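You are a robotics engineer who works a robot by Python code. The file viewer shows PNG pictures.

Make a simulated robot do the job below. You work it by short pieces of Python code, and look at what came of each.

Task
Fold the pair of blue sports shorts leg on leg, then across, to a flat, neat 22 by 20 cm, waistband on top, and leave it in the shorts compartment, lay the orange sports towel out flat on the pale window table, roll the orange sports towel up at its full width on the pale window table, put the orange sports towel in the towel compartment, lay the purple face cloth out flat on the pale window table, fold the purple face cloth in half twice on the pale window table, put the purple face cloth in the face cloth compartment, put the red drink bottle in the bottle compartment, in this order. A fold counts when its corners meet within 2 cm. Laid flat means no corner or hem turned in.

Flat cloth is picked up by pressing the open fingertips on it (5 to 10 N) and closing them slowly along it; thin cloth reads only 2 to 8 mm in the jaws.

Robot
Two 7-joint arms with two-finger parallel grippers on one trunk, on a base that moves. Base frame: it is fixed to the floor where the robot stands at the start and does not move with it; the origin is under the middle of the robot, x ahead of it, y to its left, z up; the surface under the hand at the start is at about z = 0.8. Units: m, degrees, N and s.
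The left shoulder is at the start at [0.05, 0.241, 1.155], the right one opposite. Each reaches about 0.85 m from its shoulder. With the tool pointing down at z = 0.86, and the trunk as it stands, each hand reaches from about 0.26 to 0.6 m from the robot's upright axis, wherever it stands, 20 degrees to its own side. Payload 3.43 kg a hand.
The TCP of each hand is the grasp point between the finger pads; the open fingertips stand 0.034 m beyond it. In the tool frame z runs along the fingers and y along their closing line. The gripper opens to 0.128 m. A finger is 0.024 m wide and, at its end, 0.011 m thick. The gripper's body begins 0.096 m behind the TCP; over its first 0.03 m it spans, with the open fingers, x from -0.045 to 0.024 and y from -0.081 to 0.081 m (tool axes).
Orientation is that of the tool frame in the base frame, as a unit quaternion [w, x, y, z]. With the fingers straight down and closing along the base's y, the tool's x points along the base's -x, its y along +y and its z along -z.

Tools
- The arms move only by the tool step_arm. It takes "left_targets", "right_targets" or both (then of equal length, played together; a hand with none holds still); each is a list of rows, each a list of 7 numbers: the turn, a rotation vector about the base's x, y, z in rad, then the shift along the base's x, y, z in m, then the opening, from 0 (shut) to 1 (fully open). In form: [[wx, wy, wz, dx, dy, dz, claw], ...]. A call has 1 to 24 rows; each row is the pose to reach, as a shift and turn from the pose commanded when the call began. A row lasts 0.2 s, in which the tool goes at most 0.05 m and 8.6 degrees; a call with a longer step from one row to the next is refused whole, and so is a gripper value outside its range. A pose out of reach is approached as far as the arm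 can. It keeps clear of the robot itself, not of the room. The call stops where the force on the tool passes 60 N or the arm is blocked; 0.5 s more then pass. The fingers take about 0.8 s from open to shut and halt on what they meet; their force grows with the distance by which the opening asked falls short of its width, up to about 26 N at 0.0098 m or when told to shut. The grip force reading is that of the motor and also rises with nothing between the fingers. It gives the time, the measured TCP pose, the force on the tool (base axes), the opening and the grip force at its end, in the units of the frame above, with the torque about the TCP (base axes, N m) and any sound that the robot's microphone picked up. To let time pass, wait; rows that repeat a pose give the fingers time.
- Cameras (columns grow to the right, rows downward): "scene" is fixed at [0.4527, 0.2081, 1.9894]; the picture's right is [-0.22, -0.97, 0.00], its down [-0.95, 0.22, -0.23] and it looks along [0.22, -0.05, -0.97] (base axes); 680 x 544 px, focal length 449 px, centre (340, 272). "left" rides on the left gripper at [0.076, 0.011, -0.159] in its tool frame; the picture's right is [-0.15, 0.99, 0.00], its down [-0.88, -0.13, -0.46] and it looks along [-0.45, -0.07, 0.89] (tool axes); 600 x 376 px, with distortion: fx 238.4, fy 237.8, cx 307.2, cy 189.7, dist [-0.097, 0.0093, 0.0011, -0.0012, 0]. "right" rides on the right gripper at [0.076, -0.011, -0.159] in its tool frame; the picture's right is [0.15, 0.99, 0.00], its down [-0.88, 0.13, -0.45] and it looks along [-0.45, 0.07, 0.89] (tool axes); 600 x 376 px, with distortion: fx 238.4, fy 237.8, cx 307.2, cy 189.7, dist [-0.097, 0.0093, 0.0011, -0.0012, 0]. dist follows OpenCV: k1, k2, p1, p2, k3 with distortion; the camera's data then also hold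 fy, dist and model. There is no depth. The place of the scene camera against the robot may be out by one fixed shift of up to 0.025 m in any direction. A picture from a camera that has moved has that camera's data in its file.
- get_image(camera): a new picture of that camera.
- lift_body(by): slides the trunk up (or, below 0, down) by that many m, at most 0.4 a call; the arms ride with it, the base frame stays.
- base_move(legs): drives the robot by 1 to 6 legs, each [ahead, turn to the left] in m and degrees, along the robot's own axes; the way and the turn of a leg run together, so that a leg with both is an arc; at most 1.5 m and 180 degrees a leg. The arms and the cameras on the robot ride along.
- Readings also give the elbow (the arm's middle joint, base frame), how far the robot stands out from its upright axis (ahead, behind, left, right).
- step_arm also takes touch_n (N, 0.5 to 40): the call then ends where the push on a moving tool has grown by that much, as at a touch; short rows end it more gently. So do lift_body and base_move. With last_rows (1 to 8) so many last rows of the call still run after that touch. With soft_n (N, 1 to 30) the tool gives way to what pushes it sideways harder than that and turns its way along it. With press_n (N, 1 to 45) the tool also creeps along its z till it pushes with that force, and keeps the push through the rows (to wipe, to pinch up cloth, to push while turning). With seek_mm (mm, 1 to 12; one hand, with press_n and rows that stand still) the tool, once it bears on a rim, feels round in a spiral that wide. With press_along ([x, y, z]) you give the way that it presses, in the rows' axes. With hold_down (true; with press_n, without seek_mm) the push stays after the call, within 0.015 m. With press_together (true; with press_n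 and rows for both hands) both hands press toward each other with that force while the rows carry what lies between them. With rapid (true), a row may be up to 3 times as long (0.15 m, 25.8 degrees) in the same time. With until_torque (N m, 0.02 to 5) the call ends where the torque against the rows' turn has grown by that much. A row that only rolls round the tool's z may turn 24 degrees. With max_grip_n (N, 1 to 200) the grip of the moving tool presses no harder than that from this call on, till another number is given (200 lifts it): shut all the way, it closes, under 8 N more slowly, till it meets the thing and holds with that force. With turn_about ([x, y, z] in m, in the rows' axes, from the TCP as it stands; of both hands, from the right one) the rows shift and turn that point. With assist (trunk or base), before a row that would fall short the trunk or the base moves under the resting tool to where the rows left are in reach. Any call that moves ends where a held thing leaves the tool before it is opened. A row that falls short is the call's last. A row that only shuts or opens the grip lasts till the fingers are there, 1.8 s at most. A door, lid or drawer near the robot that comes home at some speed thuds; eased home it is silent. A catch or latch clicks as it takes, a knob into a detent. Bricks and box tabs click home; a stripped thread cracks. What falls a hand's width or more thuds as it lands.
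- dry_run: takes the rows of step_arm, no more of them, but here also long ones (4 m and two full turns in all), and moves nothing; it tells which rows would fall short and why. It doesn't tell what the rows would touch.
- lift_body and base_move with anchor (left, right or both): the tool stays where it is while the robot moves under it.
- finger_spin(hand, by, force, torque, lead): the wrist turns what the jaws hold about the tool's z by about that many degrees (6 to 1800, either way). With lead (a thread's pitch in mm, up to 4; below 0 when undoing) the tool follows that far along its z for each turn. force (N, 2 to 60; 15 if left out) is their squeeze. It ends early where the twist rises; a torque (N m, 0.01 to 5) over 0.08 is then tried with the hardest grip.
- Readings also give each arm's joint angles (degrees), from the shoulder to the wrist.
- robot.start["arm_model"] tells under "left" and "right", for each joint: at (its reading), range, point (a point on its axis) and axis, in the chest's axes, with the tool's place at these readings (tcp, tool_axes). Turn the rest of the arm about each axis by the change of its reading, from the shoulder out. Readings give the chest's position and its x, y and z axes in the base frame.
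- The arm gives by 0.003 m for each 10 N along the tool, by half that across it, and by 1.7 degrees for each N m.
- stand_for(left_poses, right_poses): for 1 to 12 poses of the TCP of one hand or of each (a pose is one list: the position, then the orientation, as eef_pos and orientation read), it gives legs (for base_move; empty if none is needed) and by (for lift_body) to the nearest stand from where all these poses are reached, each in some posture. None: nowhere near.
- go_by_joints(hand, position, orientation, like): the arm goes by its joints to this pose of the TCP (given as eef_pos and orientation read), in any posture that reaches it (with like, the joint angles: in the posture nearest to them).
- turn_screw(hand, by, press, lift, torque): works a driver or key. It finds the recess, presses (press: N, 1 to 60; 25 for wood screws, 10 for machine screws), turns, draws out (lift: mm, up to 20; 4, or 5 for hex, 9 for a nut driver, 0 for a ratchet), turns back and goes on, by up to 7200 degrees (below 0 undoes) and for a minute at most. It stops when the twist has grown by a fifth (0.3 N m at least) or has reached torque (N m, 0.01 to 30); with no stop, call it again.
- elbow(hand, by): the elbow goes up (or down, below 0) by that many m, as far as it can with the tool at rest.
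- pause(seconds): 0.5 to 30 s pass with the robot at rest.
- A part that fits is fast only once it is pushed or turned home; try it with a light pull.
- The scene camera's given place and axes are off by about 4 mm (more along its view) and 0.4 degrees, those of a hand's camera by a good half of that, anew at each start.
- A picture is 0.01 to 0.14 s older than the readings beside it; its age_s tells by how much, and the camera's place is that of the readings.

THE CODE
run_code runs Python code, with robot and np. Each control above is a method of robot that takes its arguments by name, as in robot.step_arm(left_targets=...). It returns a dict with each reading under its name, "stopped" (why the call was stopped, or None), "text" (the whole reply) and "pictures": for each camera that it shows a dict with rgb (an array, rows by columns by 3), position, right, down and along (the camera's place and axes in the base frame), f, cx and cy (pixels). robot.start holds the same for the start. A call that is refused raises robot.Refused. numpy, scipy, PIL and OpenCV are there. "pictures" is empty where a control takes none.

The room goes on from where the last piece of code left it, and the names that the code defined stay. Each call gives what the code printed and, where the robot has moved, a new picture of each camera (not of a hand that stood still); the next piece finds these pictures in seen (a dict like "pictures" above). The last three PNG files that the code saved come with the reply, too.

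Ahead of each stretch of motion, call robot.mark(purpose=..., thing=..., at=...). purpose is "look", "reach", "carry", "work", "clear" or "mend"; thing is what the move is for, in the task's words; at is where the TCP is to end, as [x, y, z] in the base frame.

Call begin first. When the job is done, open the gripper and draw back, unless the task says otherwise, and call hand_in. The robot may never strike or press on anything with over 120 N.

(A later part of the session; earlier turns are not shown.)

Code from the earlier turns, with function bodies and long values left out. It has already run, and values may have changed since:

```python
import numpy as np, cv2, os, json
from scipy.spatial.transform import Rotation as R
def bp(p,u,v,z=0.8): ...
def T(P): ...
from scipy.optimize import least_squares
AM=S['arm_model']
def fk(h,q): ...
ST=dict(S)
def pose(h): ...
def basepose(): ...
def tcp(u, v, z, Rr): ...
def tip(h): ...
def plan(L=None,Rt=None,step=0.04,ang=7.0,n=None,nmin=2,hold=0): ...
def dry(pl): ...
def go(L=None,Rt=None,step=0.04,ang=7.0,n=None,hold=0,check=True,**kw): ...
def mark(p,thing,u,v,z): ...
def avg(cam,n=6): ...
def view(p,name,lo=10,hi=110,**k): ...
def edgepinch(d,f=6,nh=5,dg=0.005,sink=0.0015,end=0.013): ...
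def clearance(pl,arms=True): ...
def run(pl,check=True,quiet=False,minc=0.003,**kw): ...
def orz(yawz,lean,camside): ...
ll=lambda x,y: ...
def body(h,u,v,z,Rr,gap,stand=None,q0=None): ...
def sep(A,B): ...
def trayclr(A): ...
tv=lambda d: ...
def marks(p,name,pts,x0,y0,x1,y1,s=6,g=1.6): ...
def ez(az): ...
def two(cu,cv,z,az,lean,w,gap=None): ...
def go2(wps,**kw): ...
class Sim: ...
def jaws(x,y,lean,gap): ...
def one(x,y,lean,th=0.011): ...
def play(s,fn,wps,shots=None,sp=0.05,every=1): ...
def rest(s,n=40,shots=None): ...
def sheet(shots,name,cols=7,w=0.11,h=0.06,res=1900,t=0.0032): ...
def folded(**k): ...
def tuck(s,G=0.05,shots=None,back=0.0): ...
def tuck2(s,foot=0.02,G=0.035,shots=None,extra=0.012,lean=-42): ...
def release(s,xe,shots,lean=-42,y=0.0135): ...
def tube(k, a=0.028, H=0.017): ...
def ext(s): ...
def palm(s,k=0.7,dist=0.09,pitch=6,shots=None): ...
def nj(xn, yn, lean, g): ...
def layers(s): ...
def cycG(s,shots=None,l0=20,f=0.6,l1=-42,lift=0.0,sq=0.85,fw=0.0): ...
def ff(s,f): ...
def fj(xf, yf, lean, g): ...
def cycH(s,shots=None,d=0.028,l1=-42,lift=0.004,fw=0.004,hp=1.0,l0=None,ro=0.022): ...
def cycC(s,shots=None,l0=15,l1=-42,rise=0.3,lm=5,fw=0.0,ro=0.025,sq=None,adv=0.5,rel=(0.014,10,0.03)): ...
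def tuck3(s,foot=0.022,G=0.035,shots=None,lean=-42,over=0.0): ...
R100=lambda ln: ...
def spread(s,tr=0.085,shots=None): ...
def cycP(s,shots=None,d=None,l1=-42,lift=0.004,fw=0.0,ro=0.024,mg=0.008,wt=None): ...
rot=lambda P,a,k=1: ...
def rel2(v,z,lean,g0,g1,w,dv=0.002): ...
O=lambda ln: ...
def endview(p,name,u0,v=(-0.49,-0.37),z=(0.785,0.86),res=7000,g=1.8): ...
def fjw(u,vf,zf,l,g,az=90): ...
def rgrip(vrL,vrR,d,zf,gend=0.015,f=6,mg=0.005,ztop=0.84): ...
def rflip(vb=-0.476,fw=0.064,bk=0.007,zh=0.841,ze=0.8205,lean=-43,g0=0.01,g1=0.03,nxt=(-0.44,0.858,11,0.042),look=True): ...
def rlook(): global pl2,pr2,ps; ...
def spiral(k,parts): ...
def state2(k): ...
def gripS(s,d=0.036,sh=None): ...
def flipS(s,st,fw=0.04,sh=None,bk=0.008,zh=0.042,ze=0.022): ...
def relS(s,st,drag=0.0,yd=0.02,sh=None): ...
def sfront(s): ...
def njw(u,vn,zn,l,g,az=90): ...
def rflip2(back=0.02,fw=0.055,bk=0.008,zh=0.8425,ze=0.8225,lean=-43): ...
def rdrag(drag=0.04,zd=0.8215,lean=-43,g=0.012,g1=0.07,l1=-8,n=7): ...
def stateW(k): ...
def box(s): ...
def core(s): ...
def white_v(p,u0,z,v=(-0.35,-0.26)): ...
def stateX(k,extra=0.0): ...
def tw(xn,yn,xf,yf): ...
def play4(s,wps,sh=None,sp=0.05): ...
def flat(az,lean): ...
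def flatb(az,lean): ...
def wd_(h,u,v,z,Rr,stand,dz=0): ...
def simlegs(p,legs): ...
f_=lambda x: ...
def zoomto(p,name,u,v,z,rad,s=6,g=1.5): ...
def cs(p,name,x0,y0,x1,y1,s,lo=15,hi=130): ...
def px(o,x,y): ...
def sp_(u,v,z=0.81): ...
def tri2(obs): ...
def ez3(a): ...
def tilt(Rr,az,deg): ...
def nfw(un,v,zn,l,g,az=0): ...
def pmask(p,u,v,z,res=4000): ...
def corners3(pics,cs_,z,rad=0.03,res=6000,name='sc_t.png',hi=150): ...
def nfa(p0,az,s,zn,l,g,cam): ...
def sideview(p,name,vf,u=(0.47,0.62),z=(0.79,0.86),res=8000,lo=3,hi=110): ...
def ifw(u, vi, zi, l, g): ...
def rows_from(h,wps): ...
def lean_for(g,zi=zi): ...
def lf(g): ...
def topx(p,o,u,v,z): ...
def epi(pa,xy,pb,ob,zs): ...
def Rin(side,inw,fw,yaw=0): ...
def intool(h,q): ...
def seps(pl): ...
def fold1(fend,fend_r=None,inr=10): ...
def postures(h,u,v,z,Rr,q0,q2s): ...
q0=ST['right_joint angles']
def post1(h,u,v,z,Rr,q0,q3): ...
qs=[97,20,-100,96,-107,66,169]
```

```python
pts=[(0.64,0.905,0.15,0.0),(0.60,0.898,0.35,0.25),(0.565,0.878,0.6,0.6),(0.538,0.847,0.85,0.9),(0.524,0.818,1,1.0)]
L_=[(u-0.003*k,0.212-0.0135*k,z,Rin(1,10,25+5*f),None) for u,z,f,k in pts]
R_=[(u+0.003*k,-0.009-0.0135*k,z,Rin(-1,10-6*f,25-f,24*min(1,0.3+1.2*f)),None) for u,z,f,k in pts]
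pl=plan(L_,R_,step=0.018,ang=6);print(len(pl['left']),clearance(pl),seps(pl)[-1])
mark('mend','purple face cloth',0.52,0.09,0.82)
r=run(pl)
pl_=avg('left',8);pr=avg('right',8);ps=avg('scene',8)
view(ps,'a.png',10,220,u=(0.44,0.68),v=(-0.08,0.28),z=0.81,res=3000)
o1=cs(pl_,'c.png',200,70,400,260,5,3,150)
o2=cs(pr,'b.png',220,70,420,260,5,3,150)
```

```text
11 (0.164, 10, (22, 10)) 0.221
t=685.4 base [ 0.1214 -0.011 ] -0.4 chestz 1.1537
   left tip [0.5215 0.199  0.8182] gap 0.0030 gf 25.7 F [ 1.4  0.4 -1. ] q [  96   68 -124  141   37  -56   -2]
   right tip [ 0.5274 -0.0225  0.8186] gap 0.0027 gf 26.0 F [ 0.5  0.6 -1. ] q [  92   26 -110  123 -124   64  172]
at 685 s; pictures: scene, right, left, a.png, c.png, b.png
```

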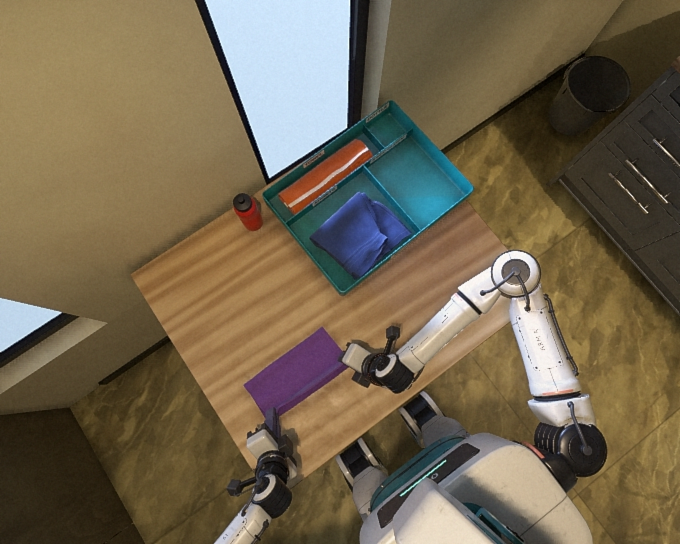

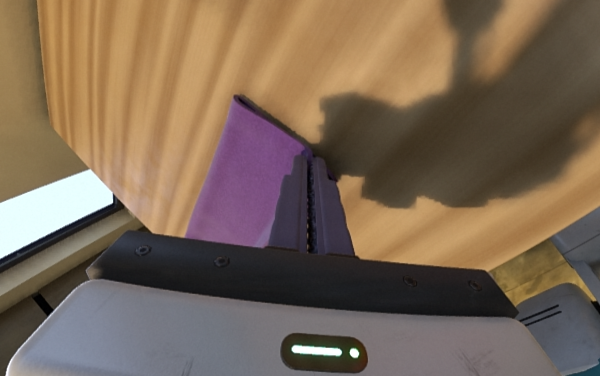

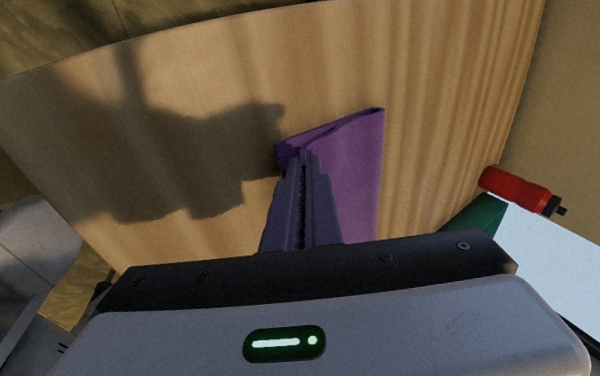

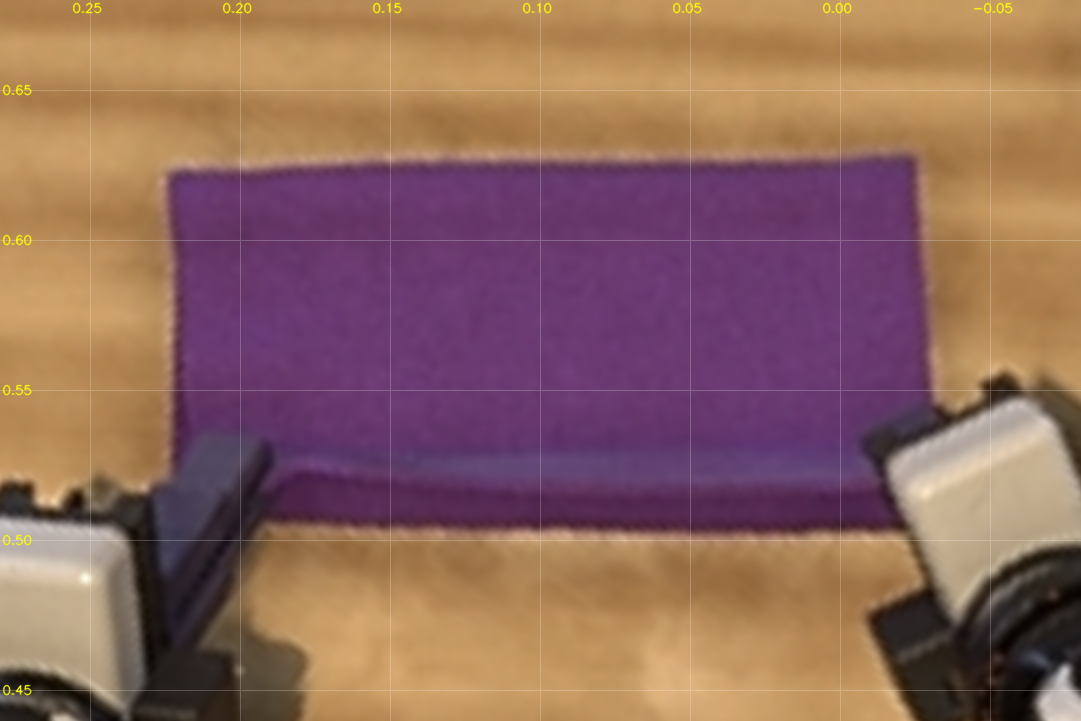

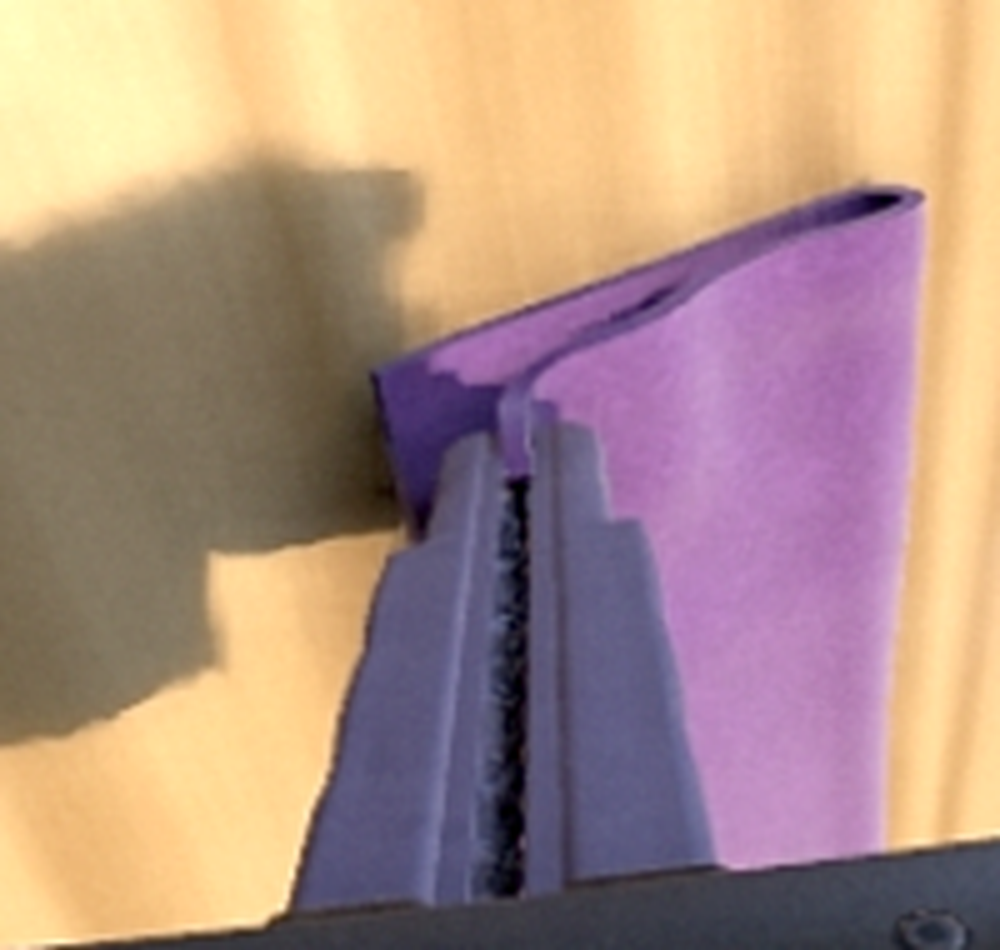

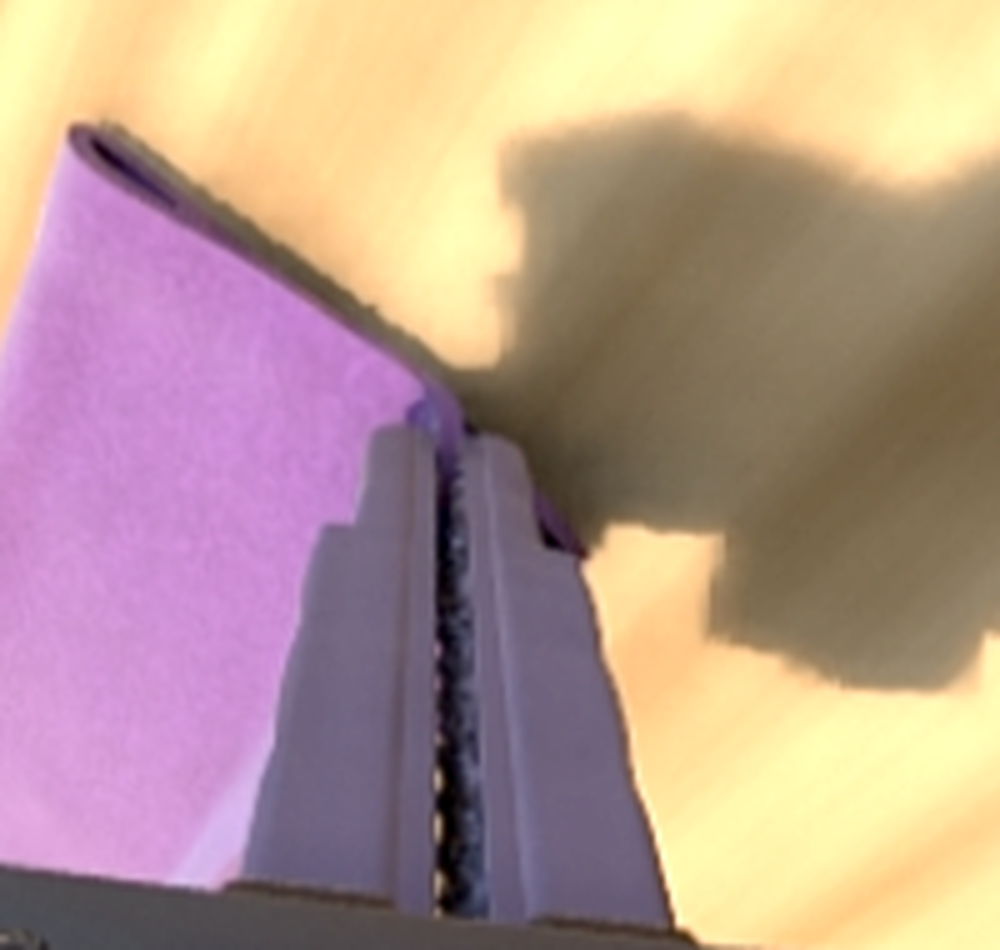

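```python
for z in (0.8005,0.805): print('L corner',z,T(bp(pl_,*px(o1,372,376),z)).round(4))
for z in (0.806,0.809,0.812): print('L tube',z,T(bp(pl_,*px(o1,924,197),z)).round(4))
for z in (0.8005,0.805,0.809): print('R corner',z,T(bp(pr,*px(o2,588,553),z)).round(4))
for z in (0.806,0.809,0.812): print('R tube',z,T(bp(pr,*px(o2,67,133),z)).round(4))
im=ps
o3=zoomto(ps,'a.png',0.56,0.10,0.81,65,8,1.2)
for nm,h,p_,o_,xy in (('L','left',pl_,o1,(517,476)),('R','right',pr,o2,(447,470))):
    Pq,Rq=pose(h);oo=np.array(p_['position']);dd=bp(p_,*px(o_,*xy),0.8)-oo;ot=Rq.inv().apply(oo-Pq);dt=Rq.inv().apply(dd)
    for xx in (0.007,0.011): print(nm,xx,(ot+(xx-ot[0])/dt[0]*dt-[0,0,0.034]).round(4))
```

```text
L corner 0.8005 [0.5037 0.2218 0.8005]
L corner 0.805 [0.5022 0.224  0.805 ]
L tube 0.806 [0.6275 0.2176 0.806 ]
L tube 0.809 [0.6243 0.2192 0.809 ]
L tube 0.812 [0.6211 0.2208 0.812 ]
R corner 0.8005 [ 0.4998 -0.0213  0.8005]
R corner 0.805 [ 0.4999 -0.0238  0.805 ]
R corner 0.809 [ 0.5    -0.0261  0.809 ]
R tube 0.806 [ 0.6273 -0.0229  0.806 ]
R tube 0.809 [ 0.6253 -0.0247  0.809 ]
R tube 0.812 [ 0.6234 -0.0264  0.812 ]
L 0.007 [ 0.007  -0.002  -0.0108]
L 0.011 [ 0.011  -0.0012 -0.0213]
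R 0.007 [ 0.007   0.0005 -0.0099]
R 0.011 [ 0.011  -0.0002 -0.0206]
at 685 s; pictures: a.png
```

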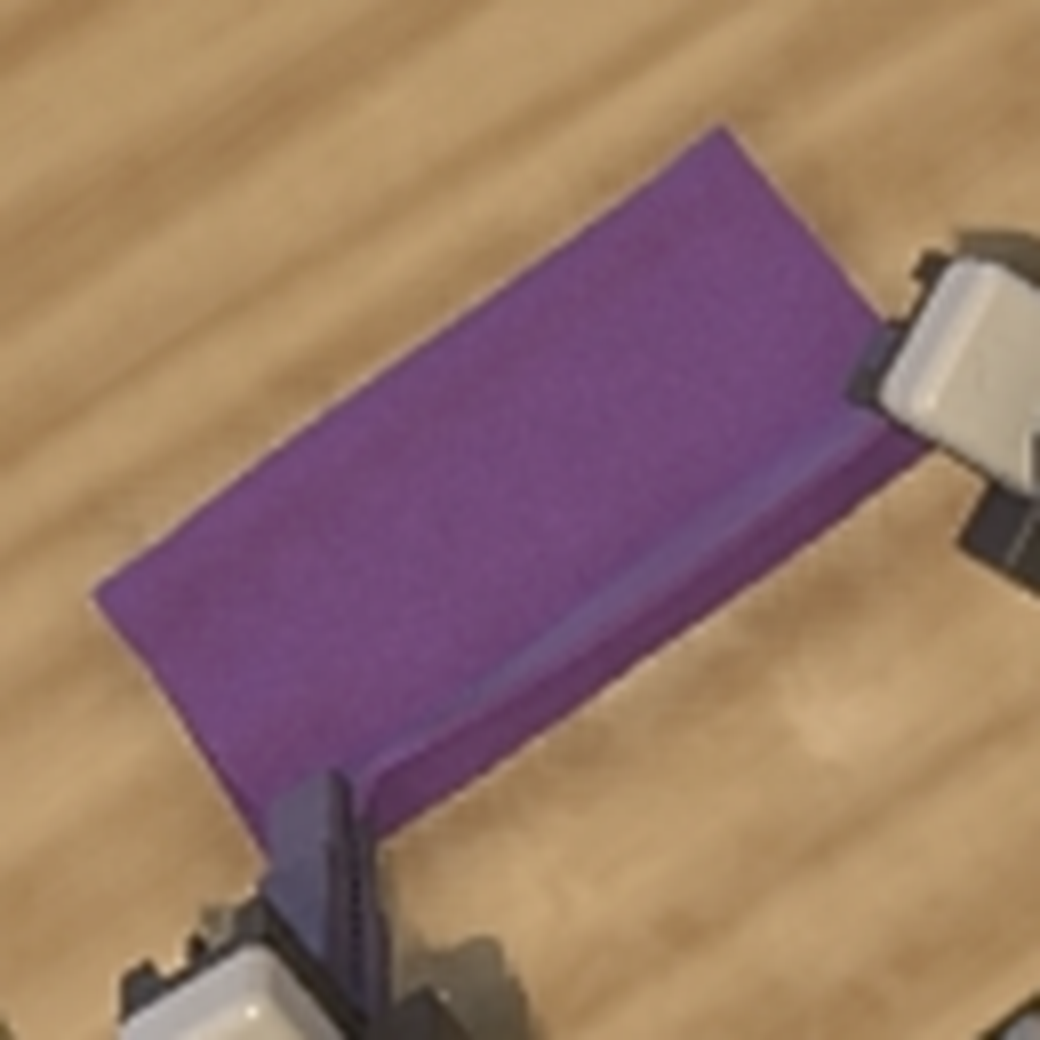

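```python
def nearw(p0,Rr,g,sgn):
    """tip waypoint with the near finger's inner face through p0; sgn picks the tool-y direction that points to +u"""
    y=T(Rr.apply([0,1,0]));y=y*np.sign(y[0]);return (*(np.array(p0)+y*g/2),Rr,g)
RL=lambda f,yw=0:Rin(1,10,f,yw); RR=lambda f,yw=25:Rin(-1,4,f,yw)
Lp=[(0.5205,0.199,0.8175,RL(29.5),None)];Rp_=[(0.523,-0.0228,0.817,RR(23),None)]
pl=plan(Lp,Rp_,step=0.003);r=run(pl)
if r is not None:
    mark('clear','purple face cloth',0.563,0.20,0.865)
    yL=T(RL(29.5).apply([0,1,0]));yL*=np.sign(yL[0]);yR=T(RR(23).apply([0,1,0]));yR*=np.sign(yR[0])
    nL=np.array(Lp[0][:3])-yL*0.0015;nR=np.array(Rp_[0][:3])-yR*0.0014
    seq=[((0,0),0.013,0),((0,0),0.021,0),((-0.008,0.0),0.021,0.15),((-0.018,0.001),0.021,0.4),((-0.026,0.008),0.021,0.65),((-0.030,0.026),0.021,0.9)]
    wl=[nearw(nL+[du,0,dz],RL(29.5-17*k),g,1) for (du,dz),g,k in seq]
    wr=[nearw(nR+[du,0.3*du,dz],RR(23-15*k,25+6*k),g,1) for (du,dz),g,k in seq]
    pl={**rows_from('left',wl),**rows_from('right',wr)}
    r=run(pl)
    if r is not None:
        Re=orz(90,-4,-1)
        pl=plan([(0.515,0.205,0.872,Rin(1,8,6,-30),0.03),(0.562,0.207,0.862,Re,0.044)],[(0.515,-0.08,0.89,Rin(-1,4,3,55),0.03),(0.56,-0.26,0.93,orz(90,3,-1),0.044)],step=0.035)
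        mark('reach','purple face cloth',0.562,0.207,0.862)
        r=run(pl)
pl_=avg('left',8);pr=avg('right',8);ps=avg('scene',8)
view(ps,'a.png',10,220,u=(0.46,0.66),v=(-0.06,0.26),z=0.81,res=3400)
view(pl_,'c.png',5,190,u=(0.46,0.66),v=(0.06,0.26),z=0.81,res=5000)
view(pr,'b.png',5,190,u=(0.46,0.66),v=(-0.08,0.12),z=0.81,res=5000)
```

```text
t=686.3 base [ 0.1214 -0.011 ] -0.4 chestz 1.152
   left tip [0.5203 0.1993 0.817 ] gap 0.0030 gf 25.6 F [ 0.3 -0.8  0. ] q [  96   68 -124  141   38  -56   -3]
   right tip [ 0.5227 -0.0225  0.8157] gap 0.0027 gf 25.5 F [ 0.3  1.2 -1.1] q [  89   27 -107  123 -124   66  170]
t=688.0 base [ 0.1214 -0.011 ] -0.4 chestz 1.1533
   left tip [0.4993 0.1986 0.8457] gap 0.0210 gf 0.0 F [ 0.7  0.6 -1.6] q [ 106   66 -120  135   74  -61  -18]
   right tip [ 0.5009 -0.0275  0.8447] gap 0.0207 gf 0.1 F [-1.2  1.5 -0.7] q [  92   25 -100  116  -99   73  152]
t=691.1 base [ 0.1214 -0.011 ] -0.4 chestz 1.1537
   left tip [0.5623 0.2071 0.8615] gap 0.0438 gf 0.0 F [-0.2  1.1 -0.6] q [ 106   49 -114  107   99  -72 -126]
   right tip [ 0.5594 -0.2599  0.93  ] gap 0.0429 gf 0.0 F [-2.   2.   1.2] q [ 99  55 -93 107 -82  90  51]
at 691 s; pictures: scene, right, left, a.png, c.png, b.png
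```

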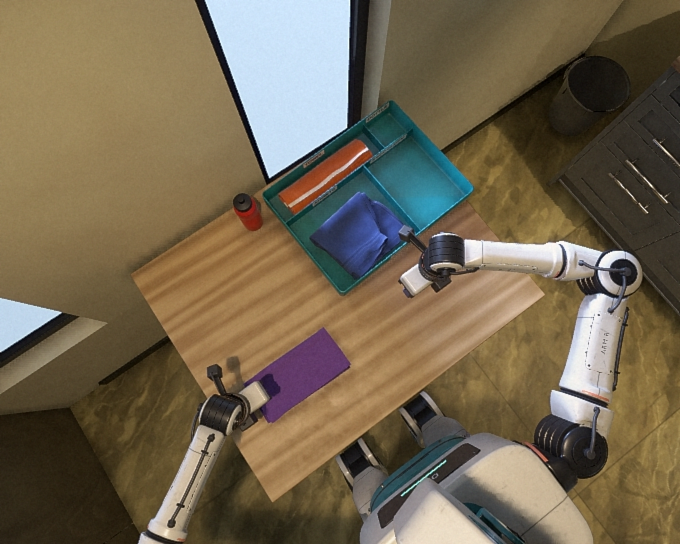

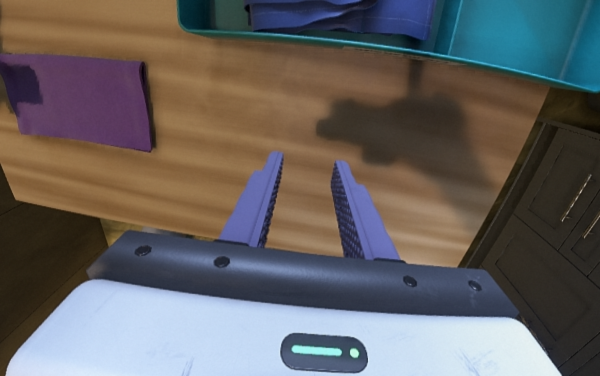

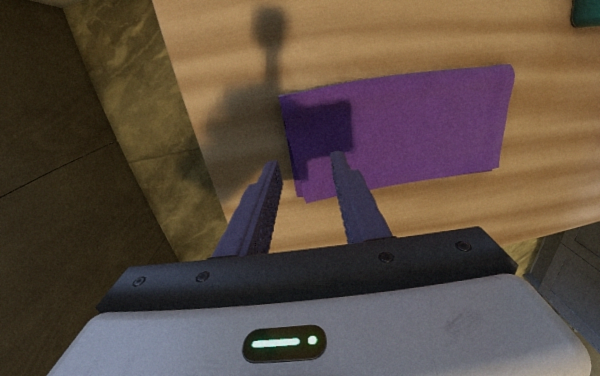

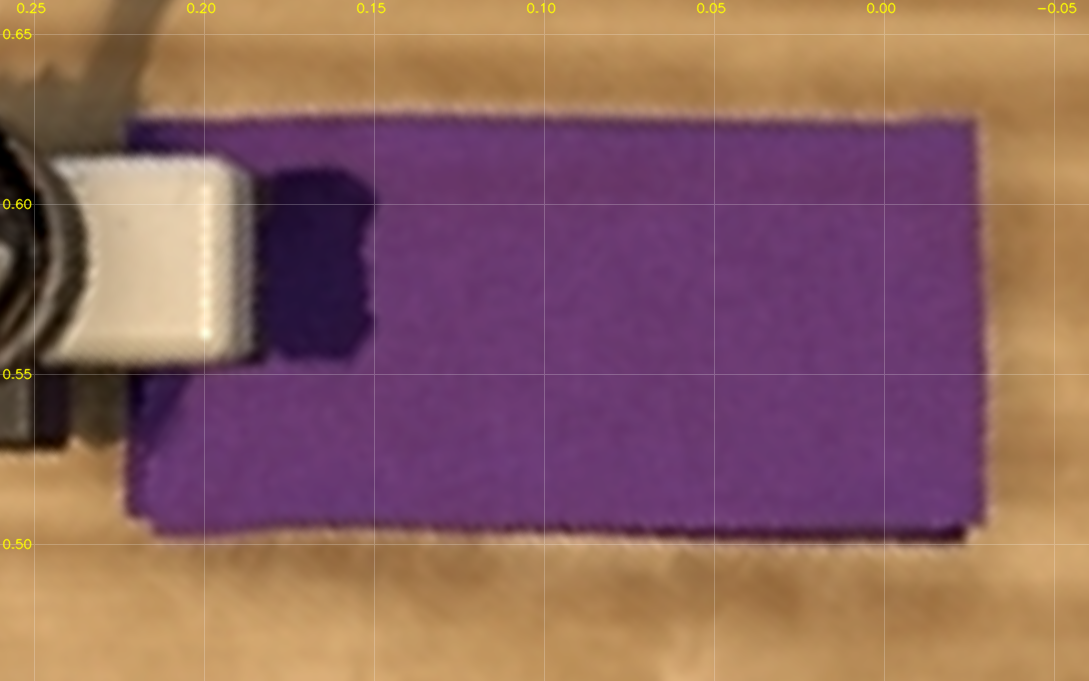

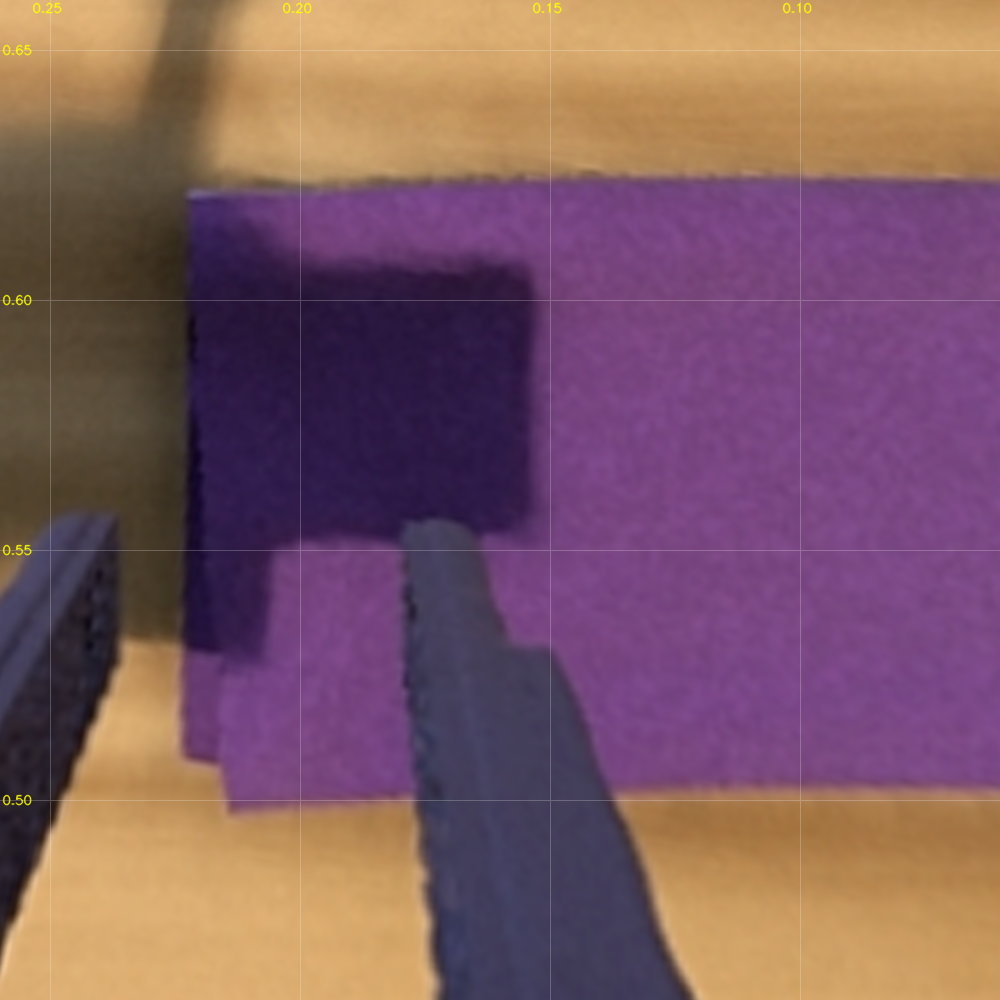

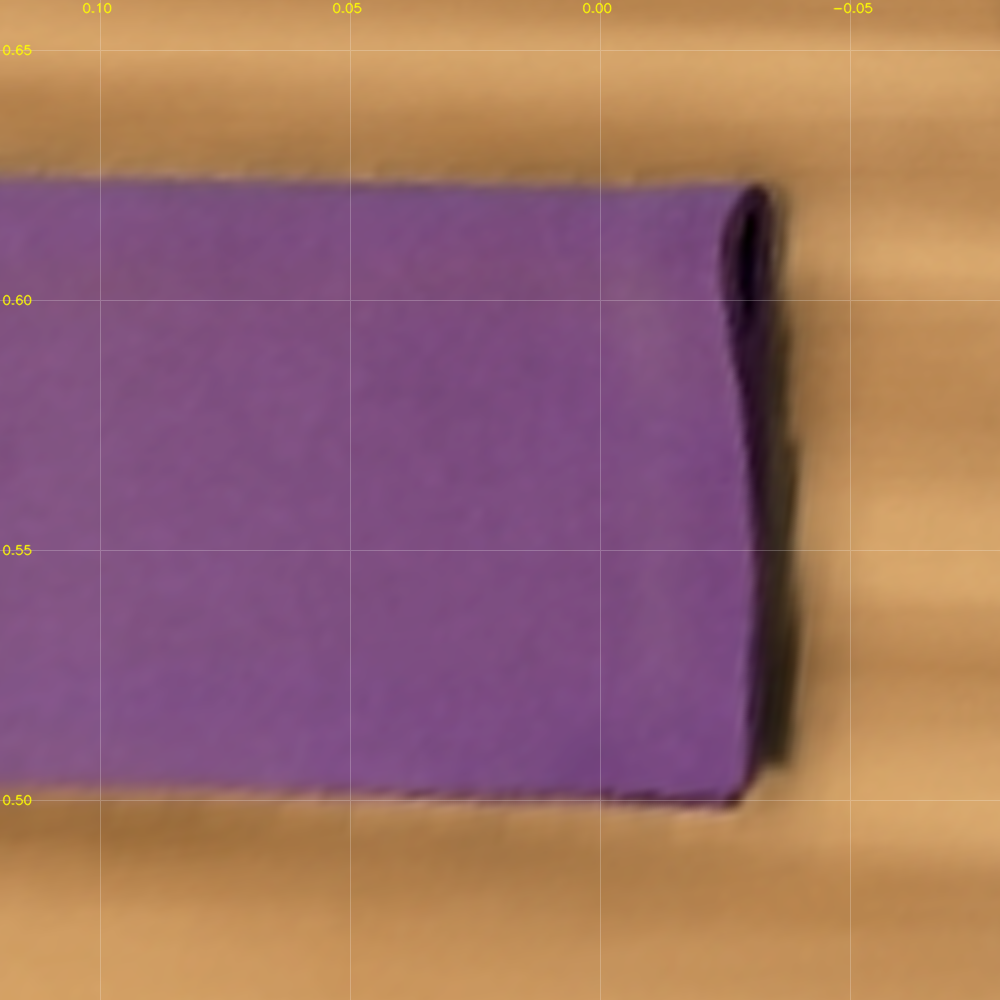

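```python
mark('reach','purple face cloth',0.5615,0.208,0.8095)
r=go(L=[(0.5615,0.208,0.825,Re,0.041),(0.5615,0.208,0.8095,Re,None)],step=0.012)
r=edgepinch({'left':(0,-1)},f=7,nh=4)
pl_=avg('left',8);pr=avg('right',8)
o1=cs(pl_,'c.png',230,60,390,240,6,3,130)
o2=cs(pr,'b.png',0,30,170,170,6,3,150)
```

```text
t=692.5 base [ 0.1214 -0.011 ] -0.4 chestz 1.1537
   left tip [0.5613 0.2078 0.8097] gap 0.0408 gf 0.0 F [-0.1  0.1  0.8] q [ 100   48 -116  106   93  -67 -124]
   right tip [ 0.56   -0.2595  0.93  ] gap 0.0429 gf 0.0 F [-2.3  1.1  0.7] q [ 99  55 -93 107 -82  90  51]
t=696.4 base [ 0.1214 -0.011 ] -0.4 chestz 1.1537
   left tip [0.5625 0.1921 0.805 ] gap 0.0081 gf 14.0 F [1.  3.9 6.6] q [  98   46 -115  106   92  -66 -122]
   right tip [ 0.5597 -0.2596  0.9301] gap 0.0429 gf 0.1 F [-2.6  1.   1. ] q [ 99  55 -93 107 -82  90  51]
at 696 s; pictures: scene, left, c.png, b.png
```

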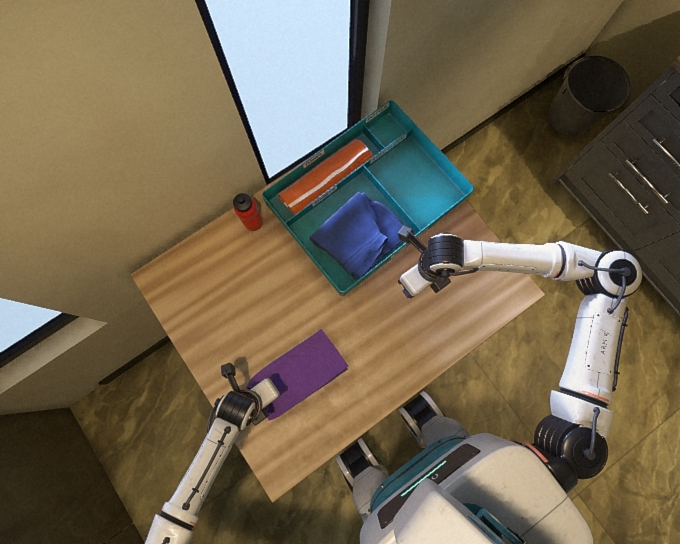

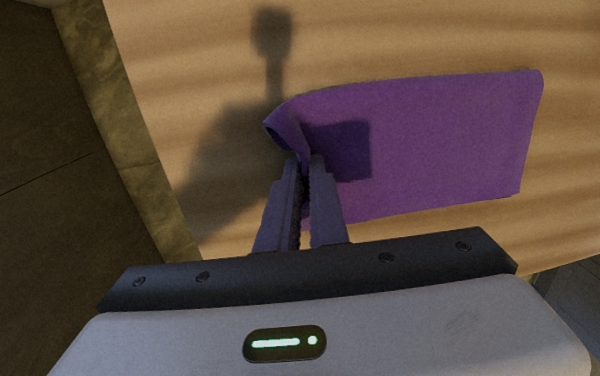

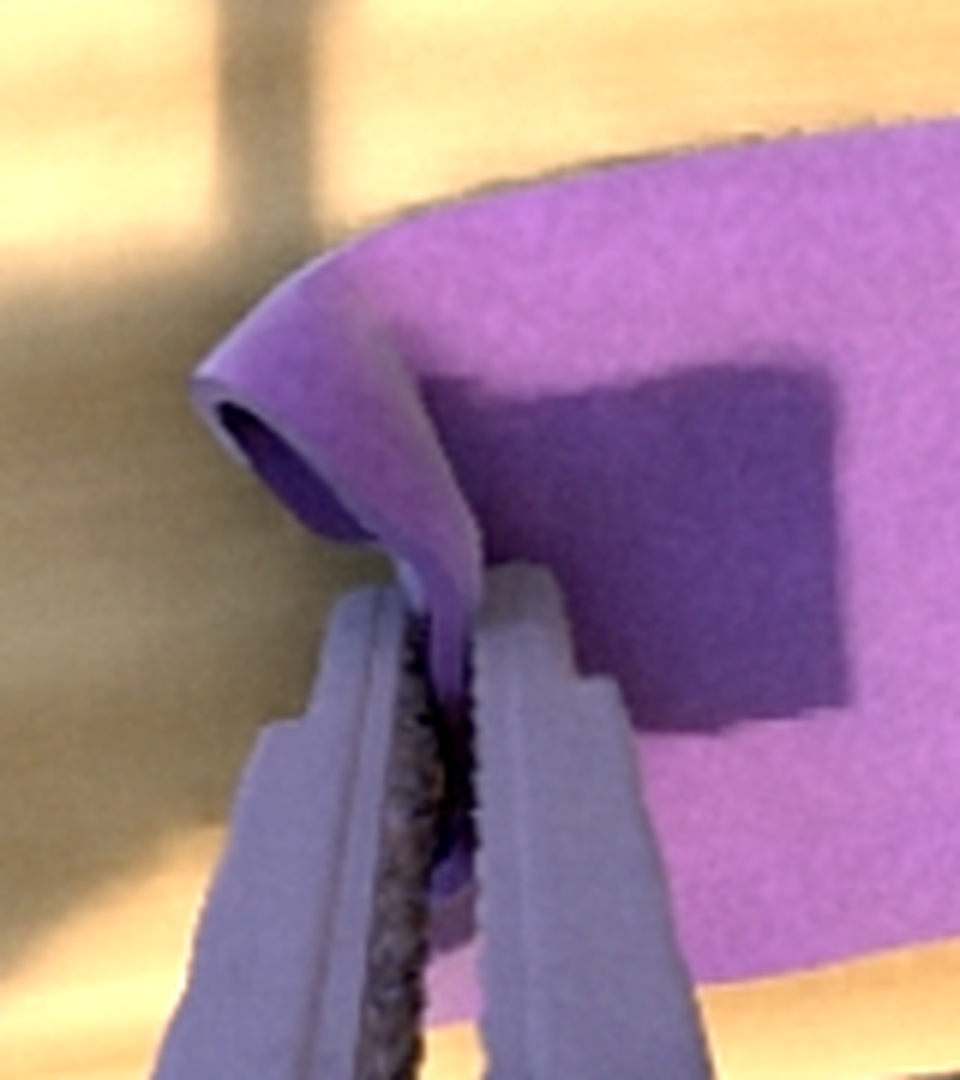

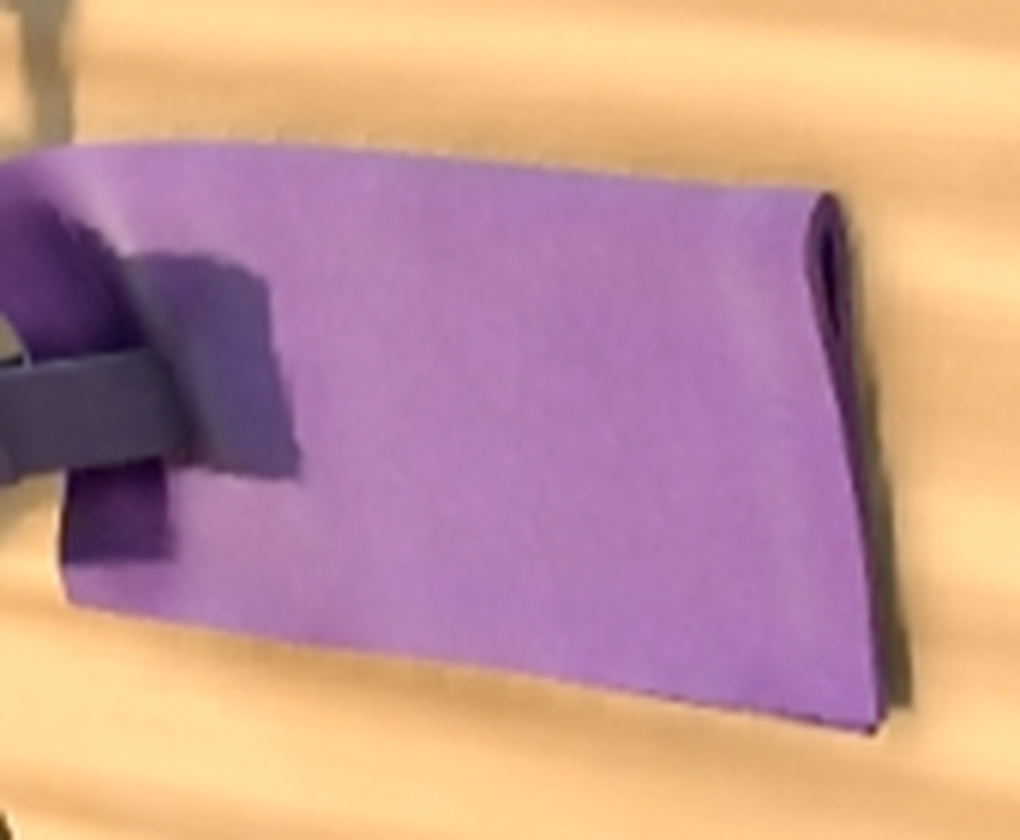

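```python
ps=avg('scene',6)
view(ps,'a.png',10,220,u=(0.46,0.66),v=(-0.06,0.26),z=0.81,res=3400)
pts=[(0.5625,0.184,0.832,0),(0.562,0.152,0.872,9),(0.561,0.106,0.889,18),(0.560,0.061,0.874,26),(0.5595,0.031,0.846,31),(0.559,0.0165,0.826,33)]
pl=plan(L=[(u,v,z+0.002,orz(90,l,-1),None) for u,v,z,l in pts],step=0.018,ang=6);print(len(pl['left']),clearance(pl))
mark('work','purple face cloth',0.559,0.0165,0.826)
r=run(pl)
pl_=avg('left',8);pr=avg('right',8);ps=avg('scene',8)
o1=cs(pl_,'c.png',200,60,400,250,5,3,150)
o2=cs(pr,'b.png',20,30,200,180,6,3,150)
view(ps,'d.png',10,220,u=(0.46,0.66),v=(-0.06,0.14),z=0.812,res=5000)
```

```text
14 (0.001, 13, (27, 11))
NOT RUN: clearance (0.001, 13, (27, 11))
at 696 s; pictures: c.png, b.png, d.png
```

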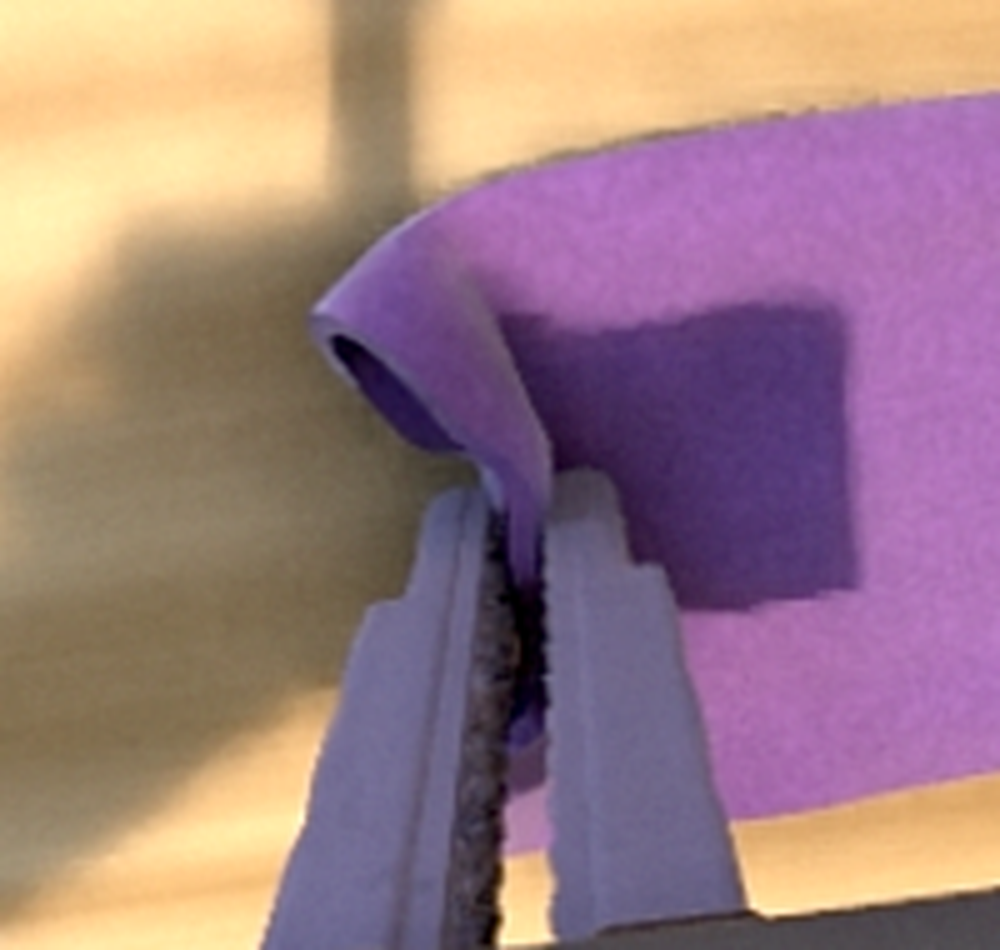

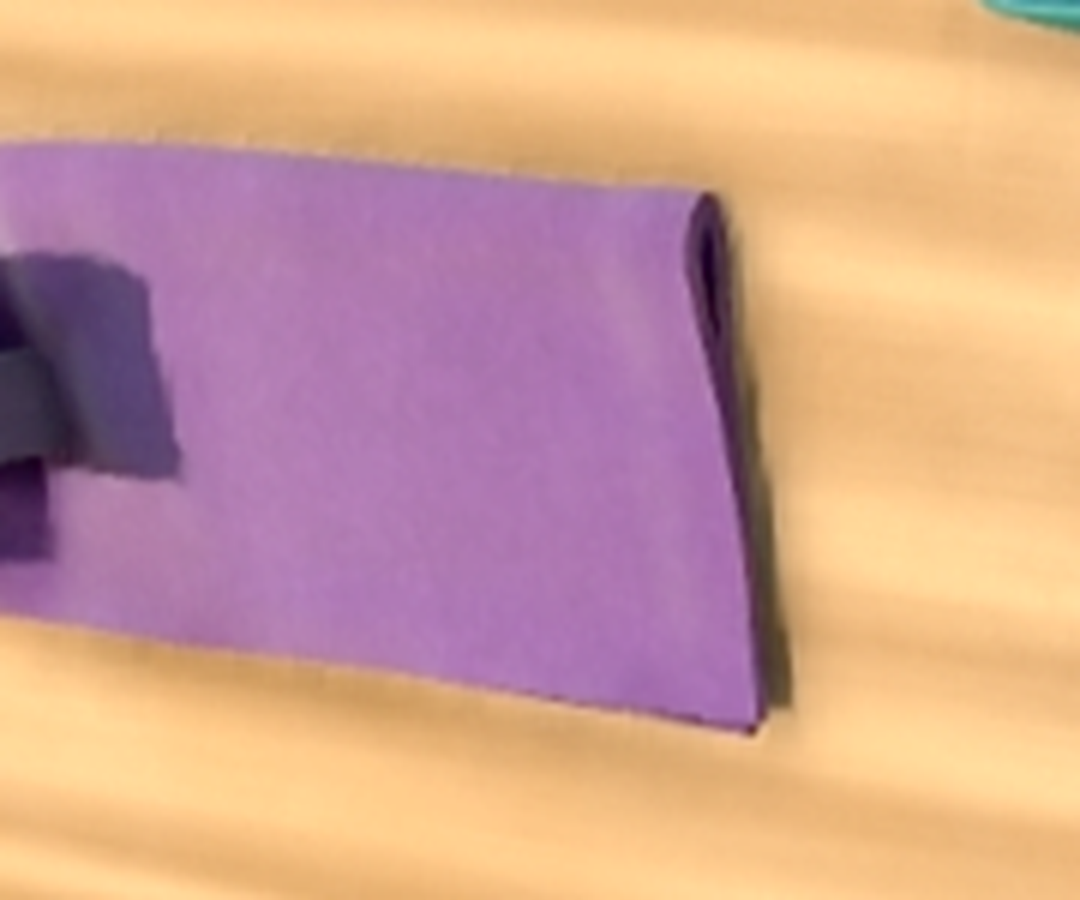

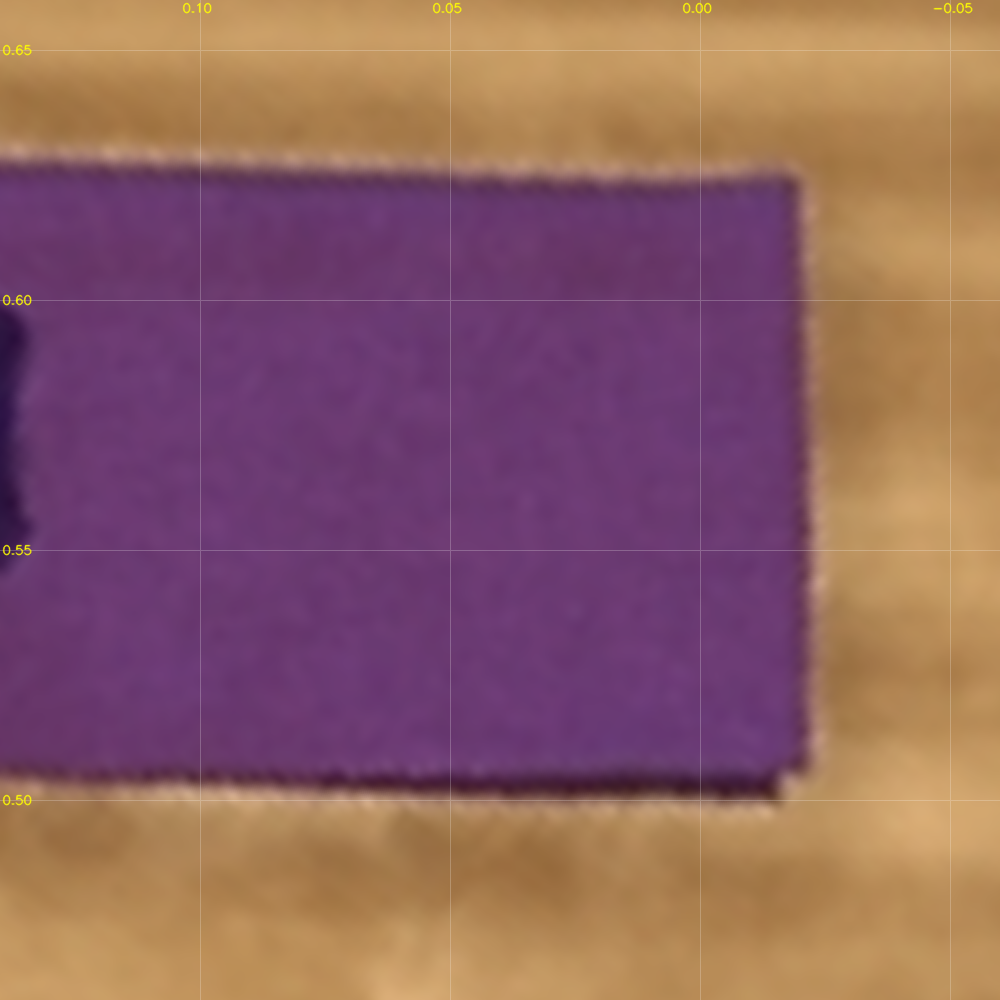

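```python
Lw=[(u,v,z+0.002,orz(90,l,-1),None) for u,v,z,l in pts]
Rw=[(0.56,-0.26-0.095*k,0.93,None,None) for k in (0.1,0.35,0.6,0.85,0.97,1.0)]
pl=plan(Lw,Rw,step=0.018,ang=6);print(len(pl['left']),clearance(pl))
mark('work','purple face cloth',0.559,0.0165,0.826)
r=run(pl)
pl_=avg('left',8);pr=avg('right',8);ps=avg('scene',8)
o1=cs(pl_,'c.png',200,60,400,250,5,3,150)
o2=cs(pr,'b.png',0,30,180,180,6,3,150)
view(ps,'d.png',10,220,u=(0.46,0.66),v=(-0.06,0.14),z=0.812,res=5000)
```

```text
14 (0.095, 13, (27, 11))
t=699.7 base [ 0.1214 -0.011 ] -0.4 chestz 1.153
   left tip [0.5574 0.0151 0.8246] gap 0.0069 gf 10.6 F [-0.6  0.4 -2. ] q [  94  -16 -119   62  100  -98 -106]
   right tip [ 0.56   -0.3551  0.9302] gap 0.0429 gf 0.1 F [0.2 1.  0.6] q [100  66 -95 102 -82  92  36]
at 700 s; pictures: scene, right, left, c.png, b.png, d.png
```

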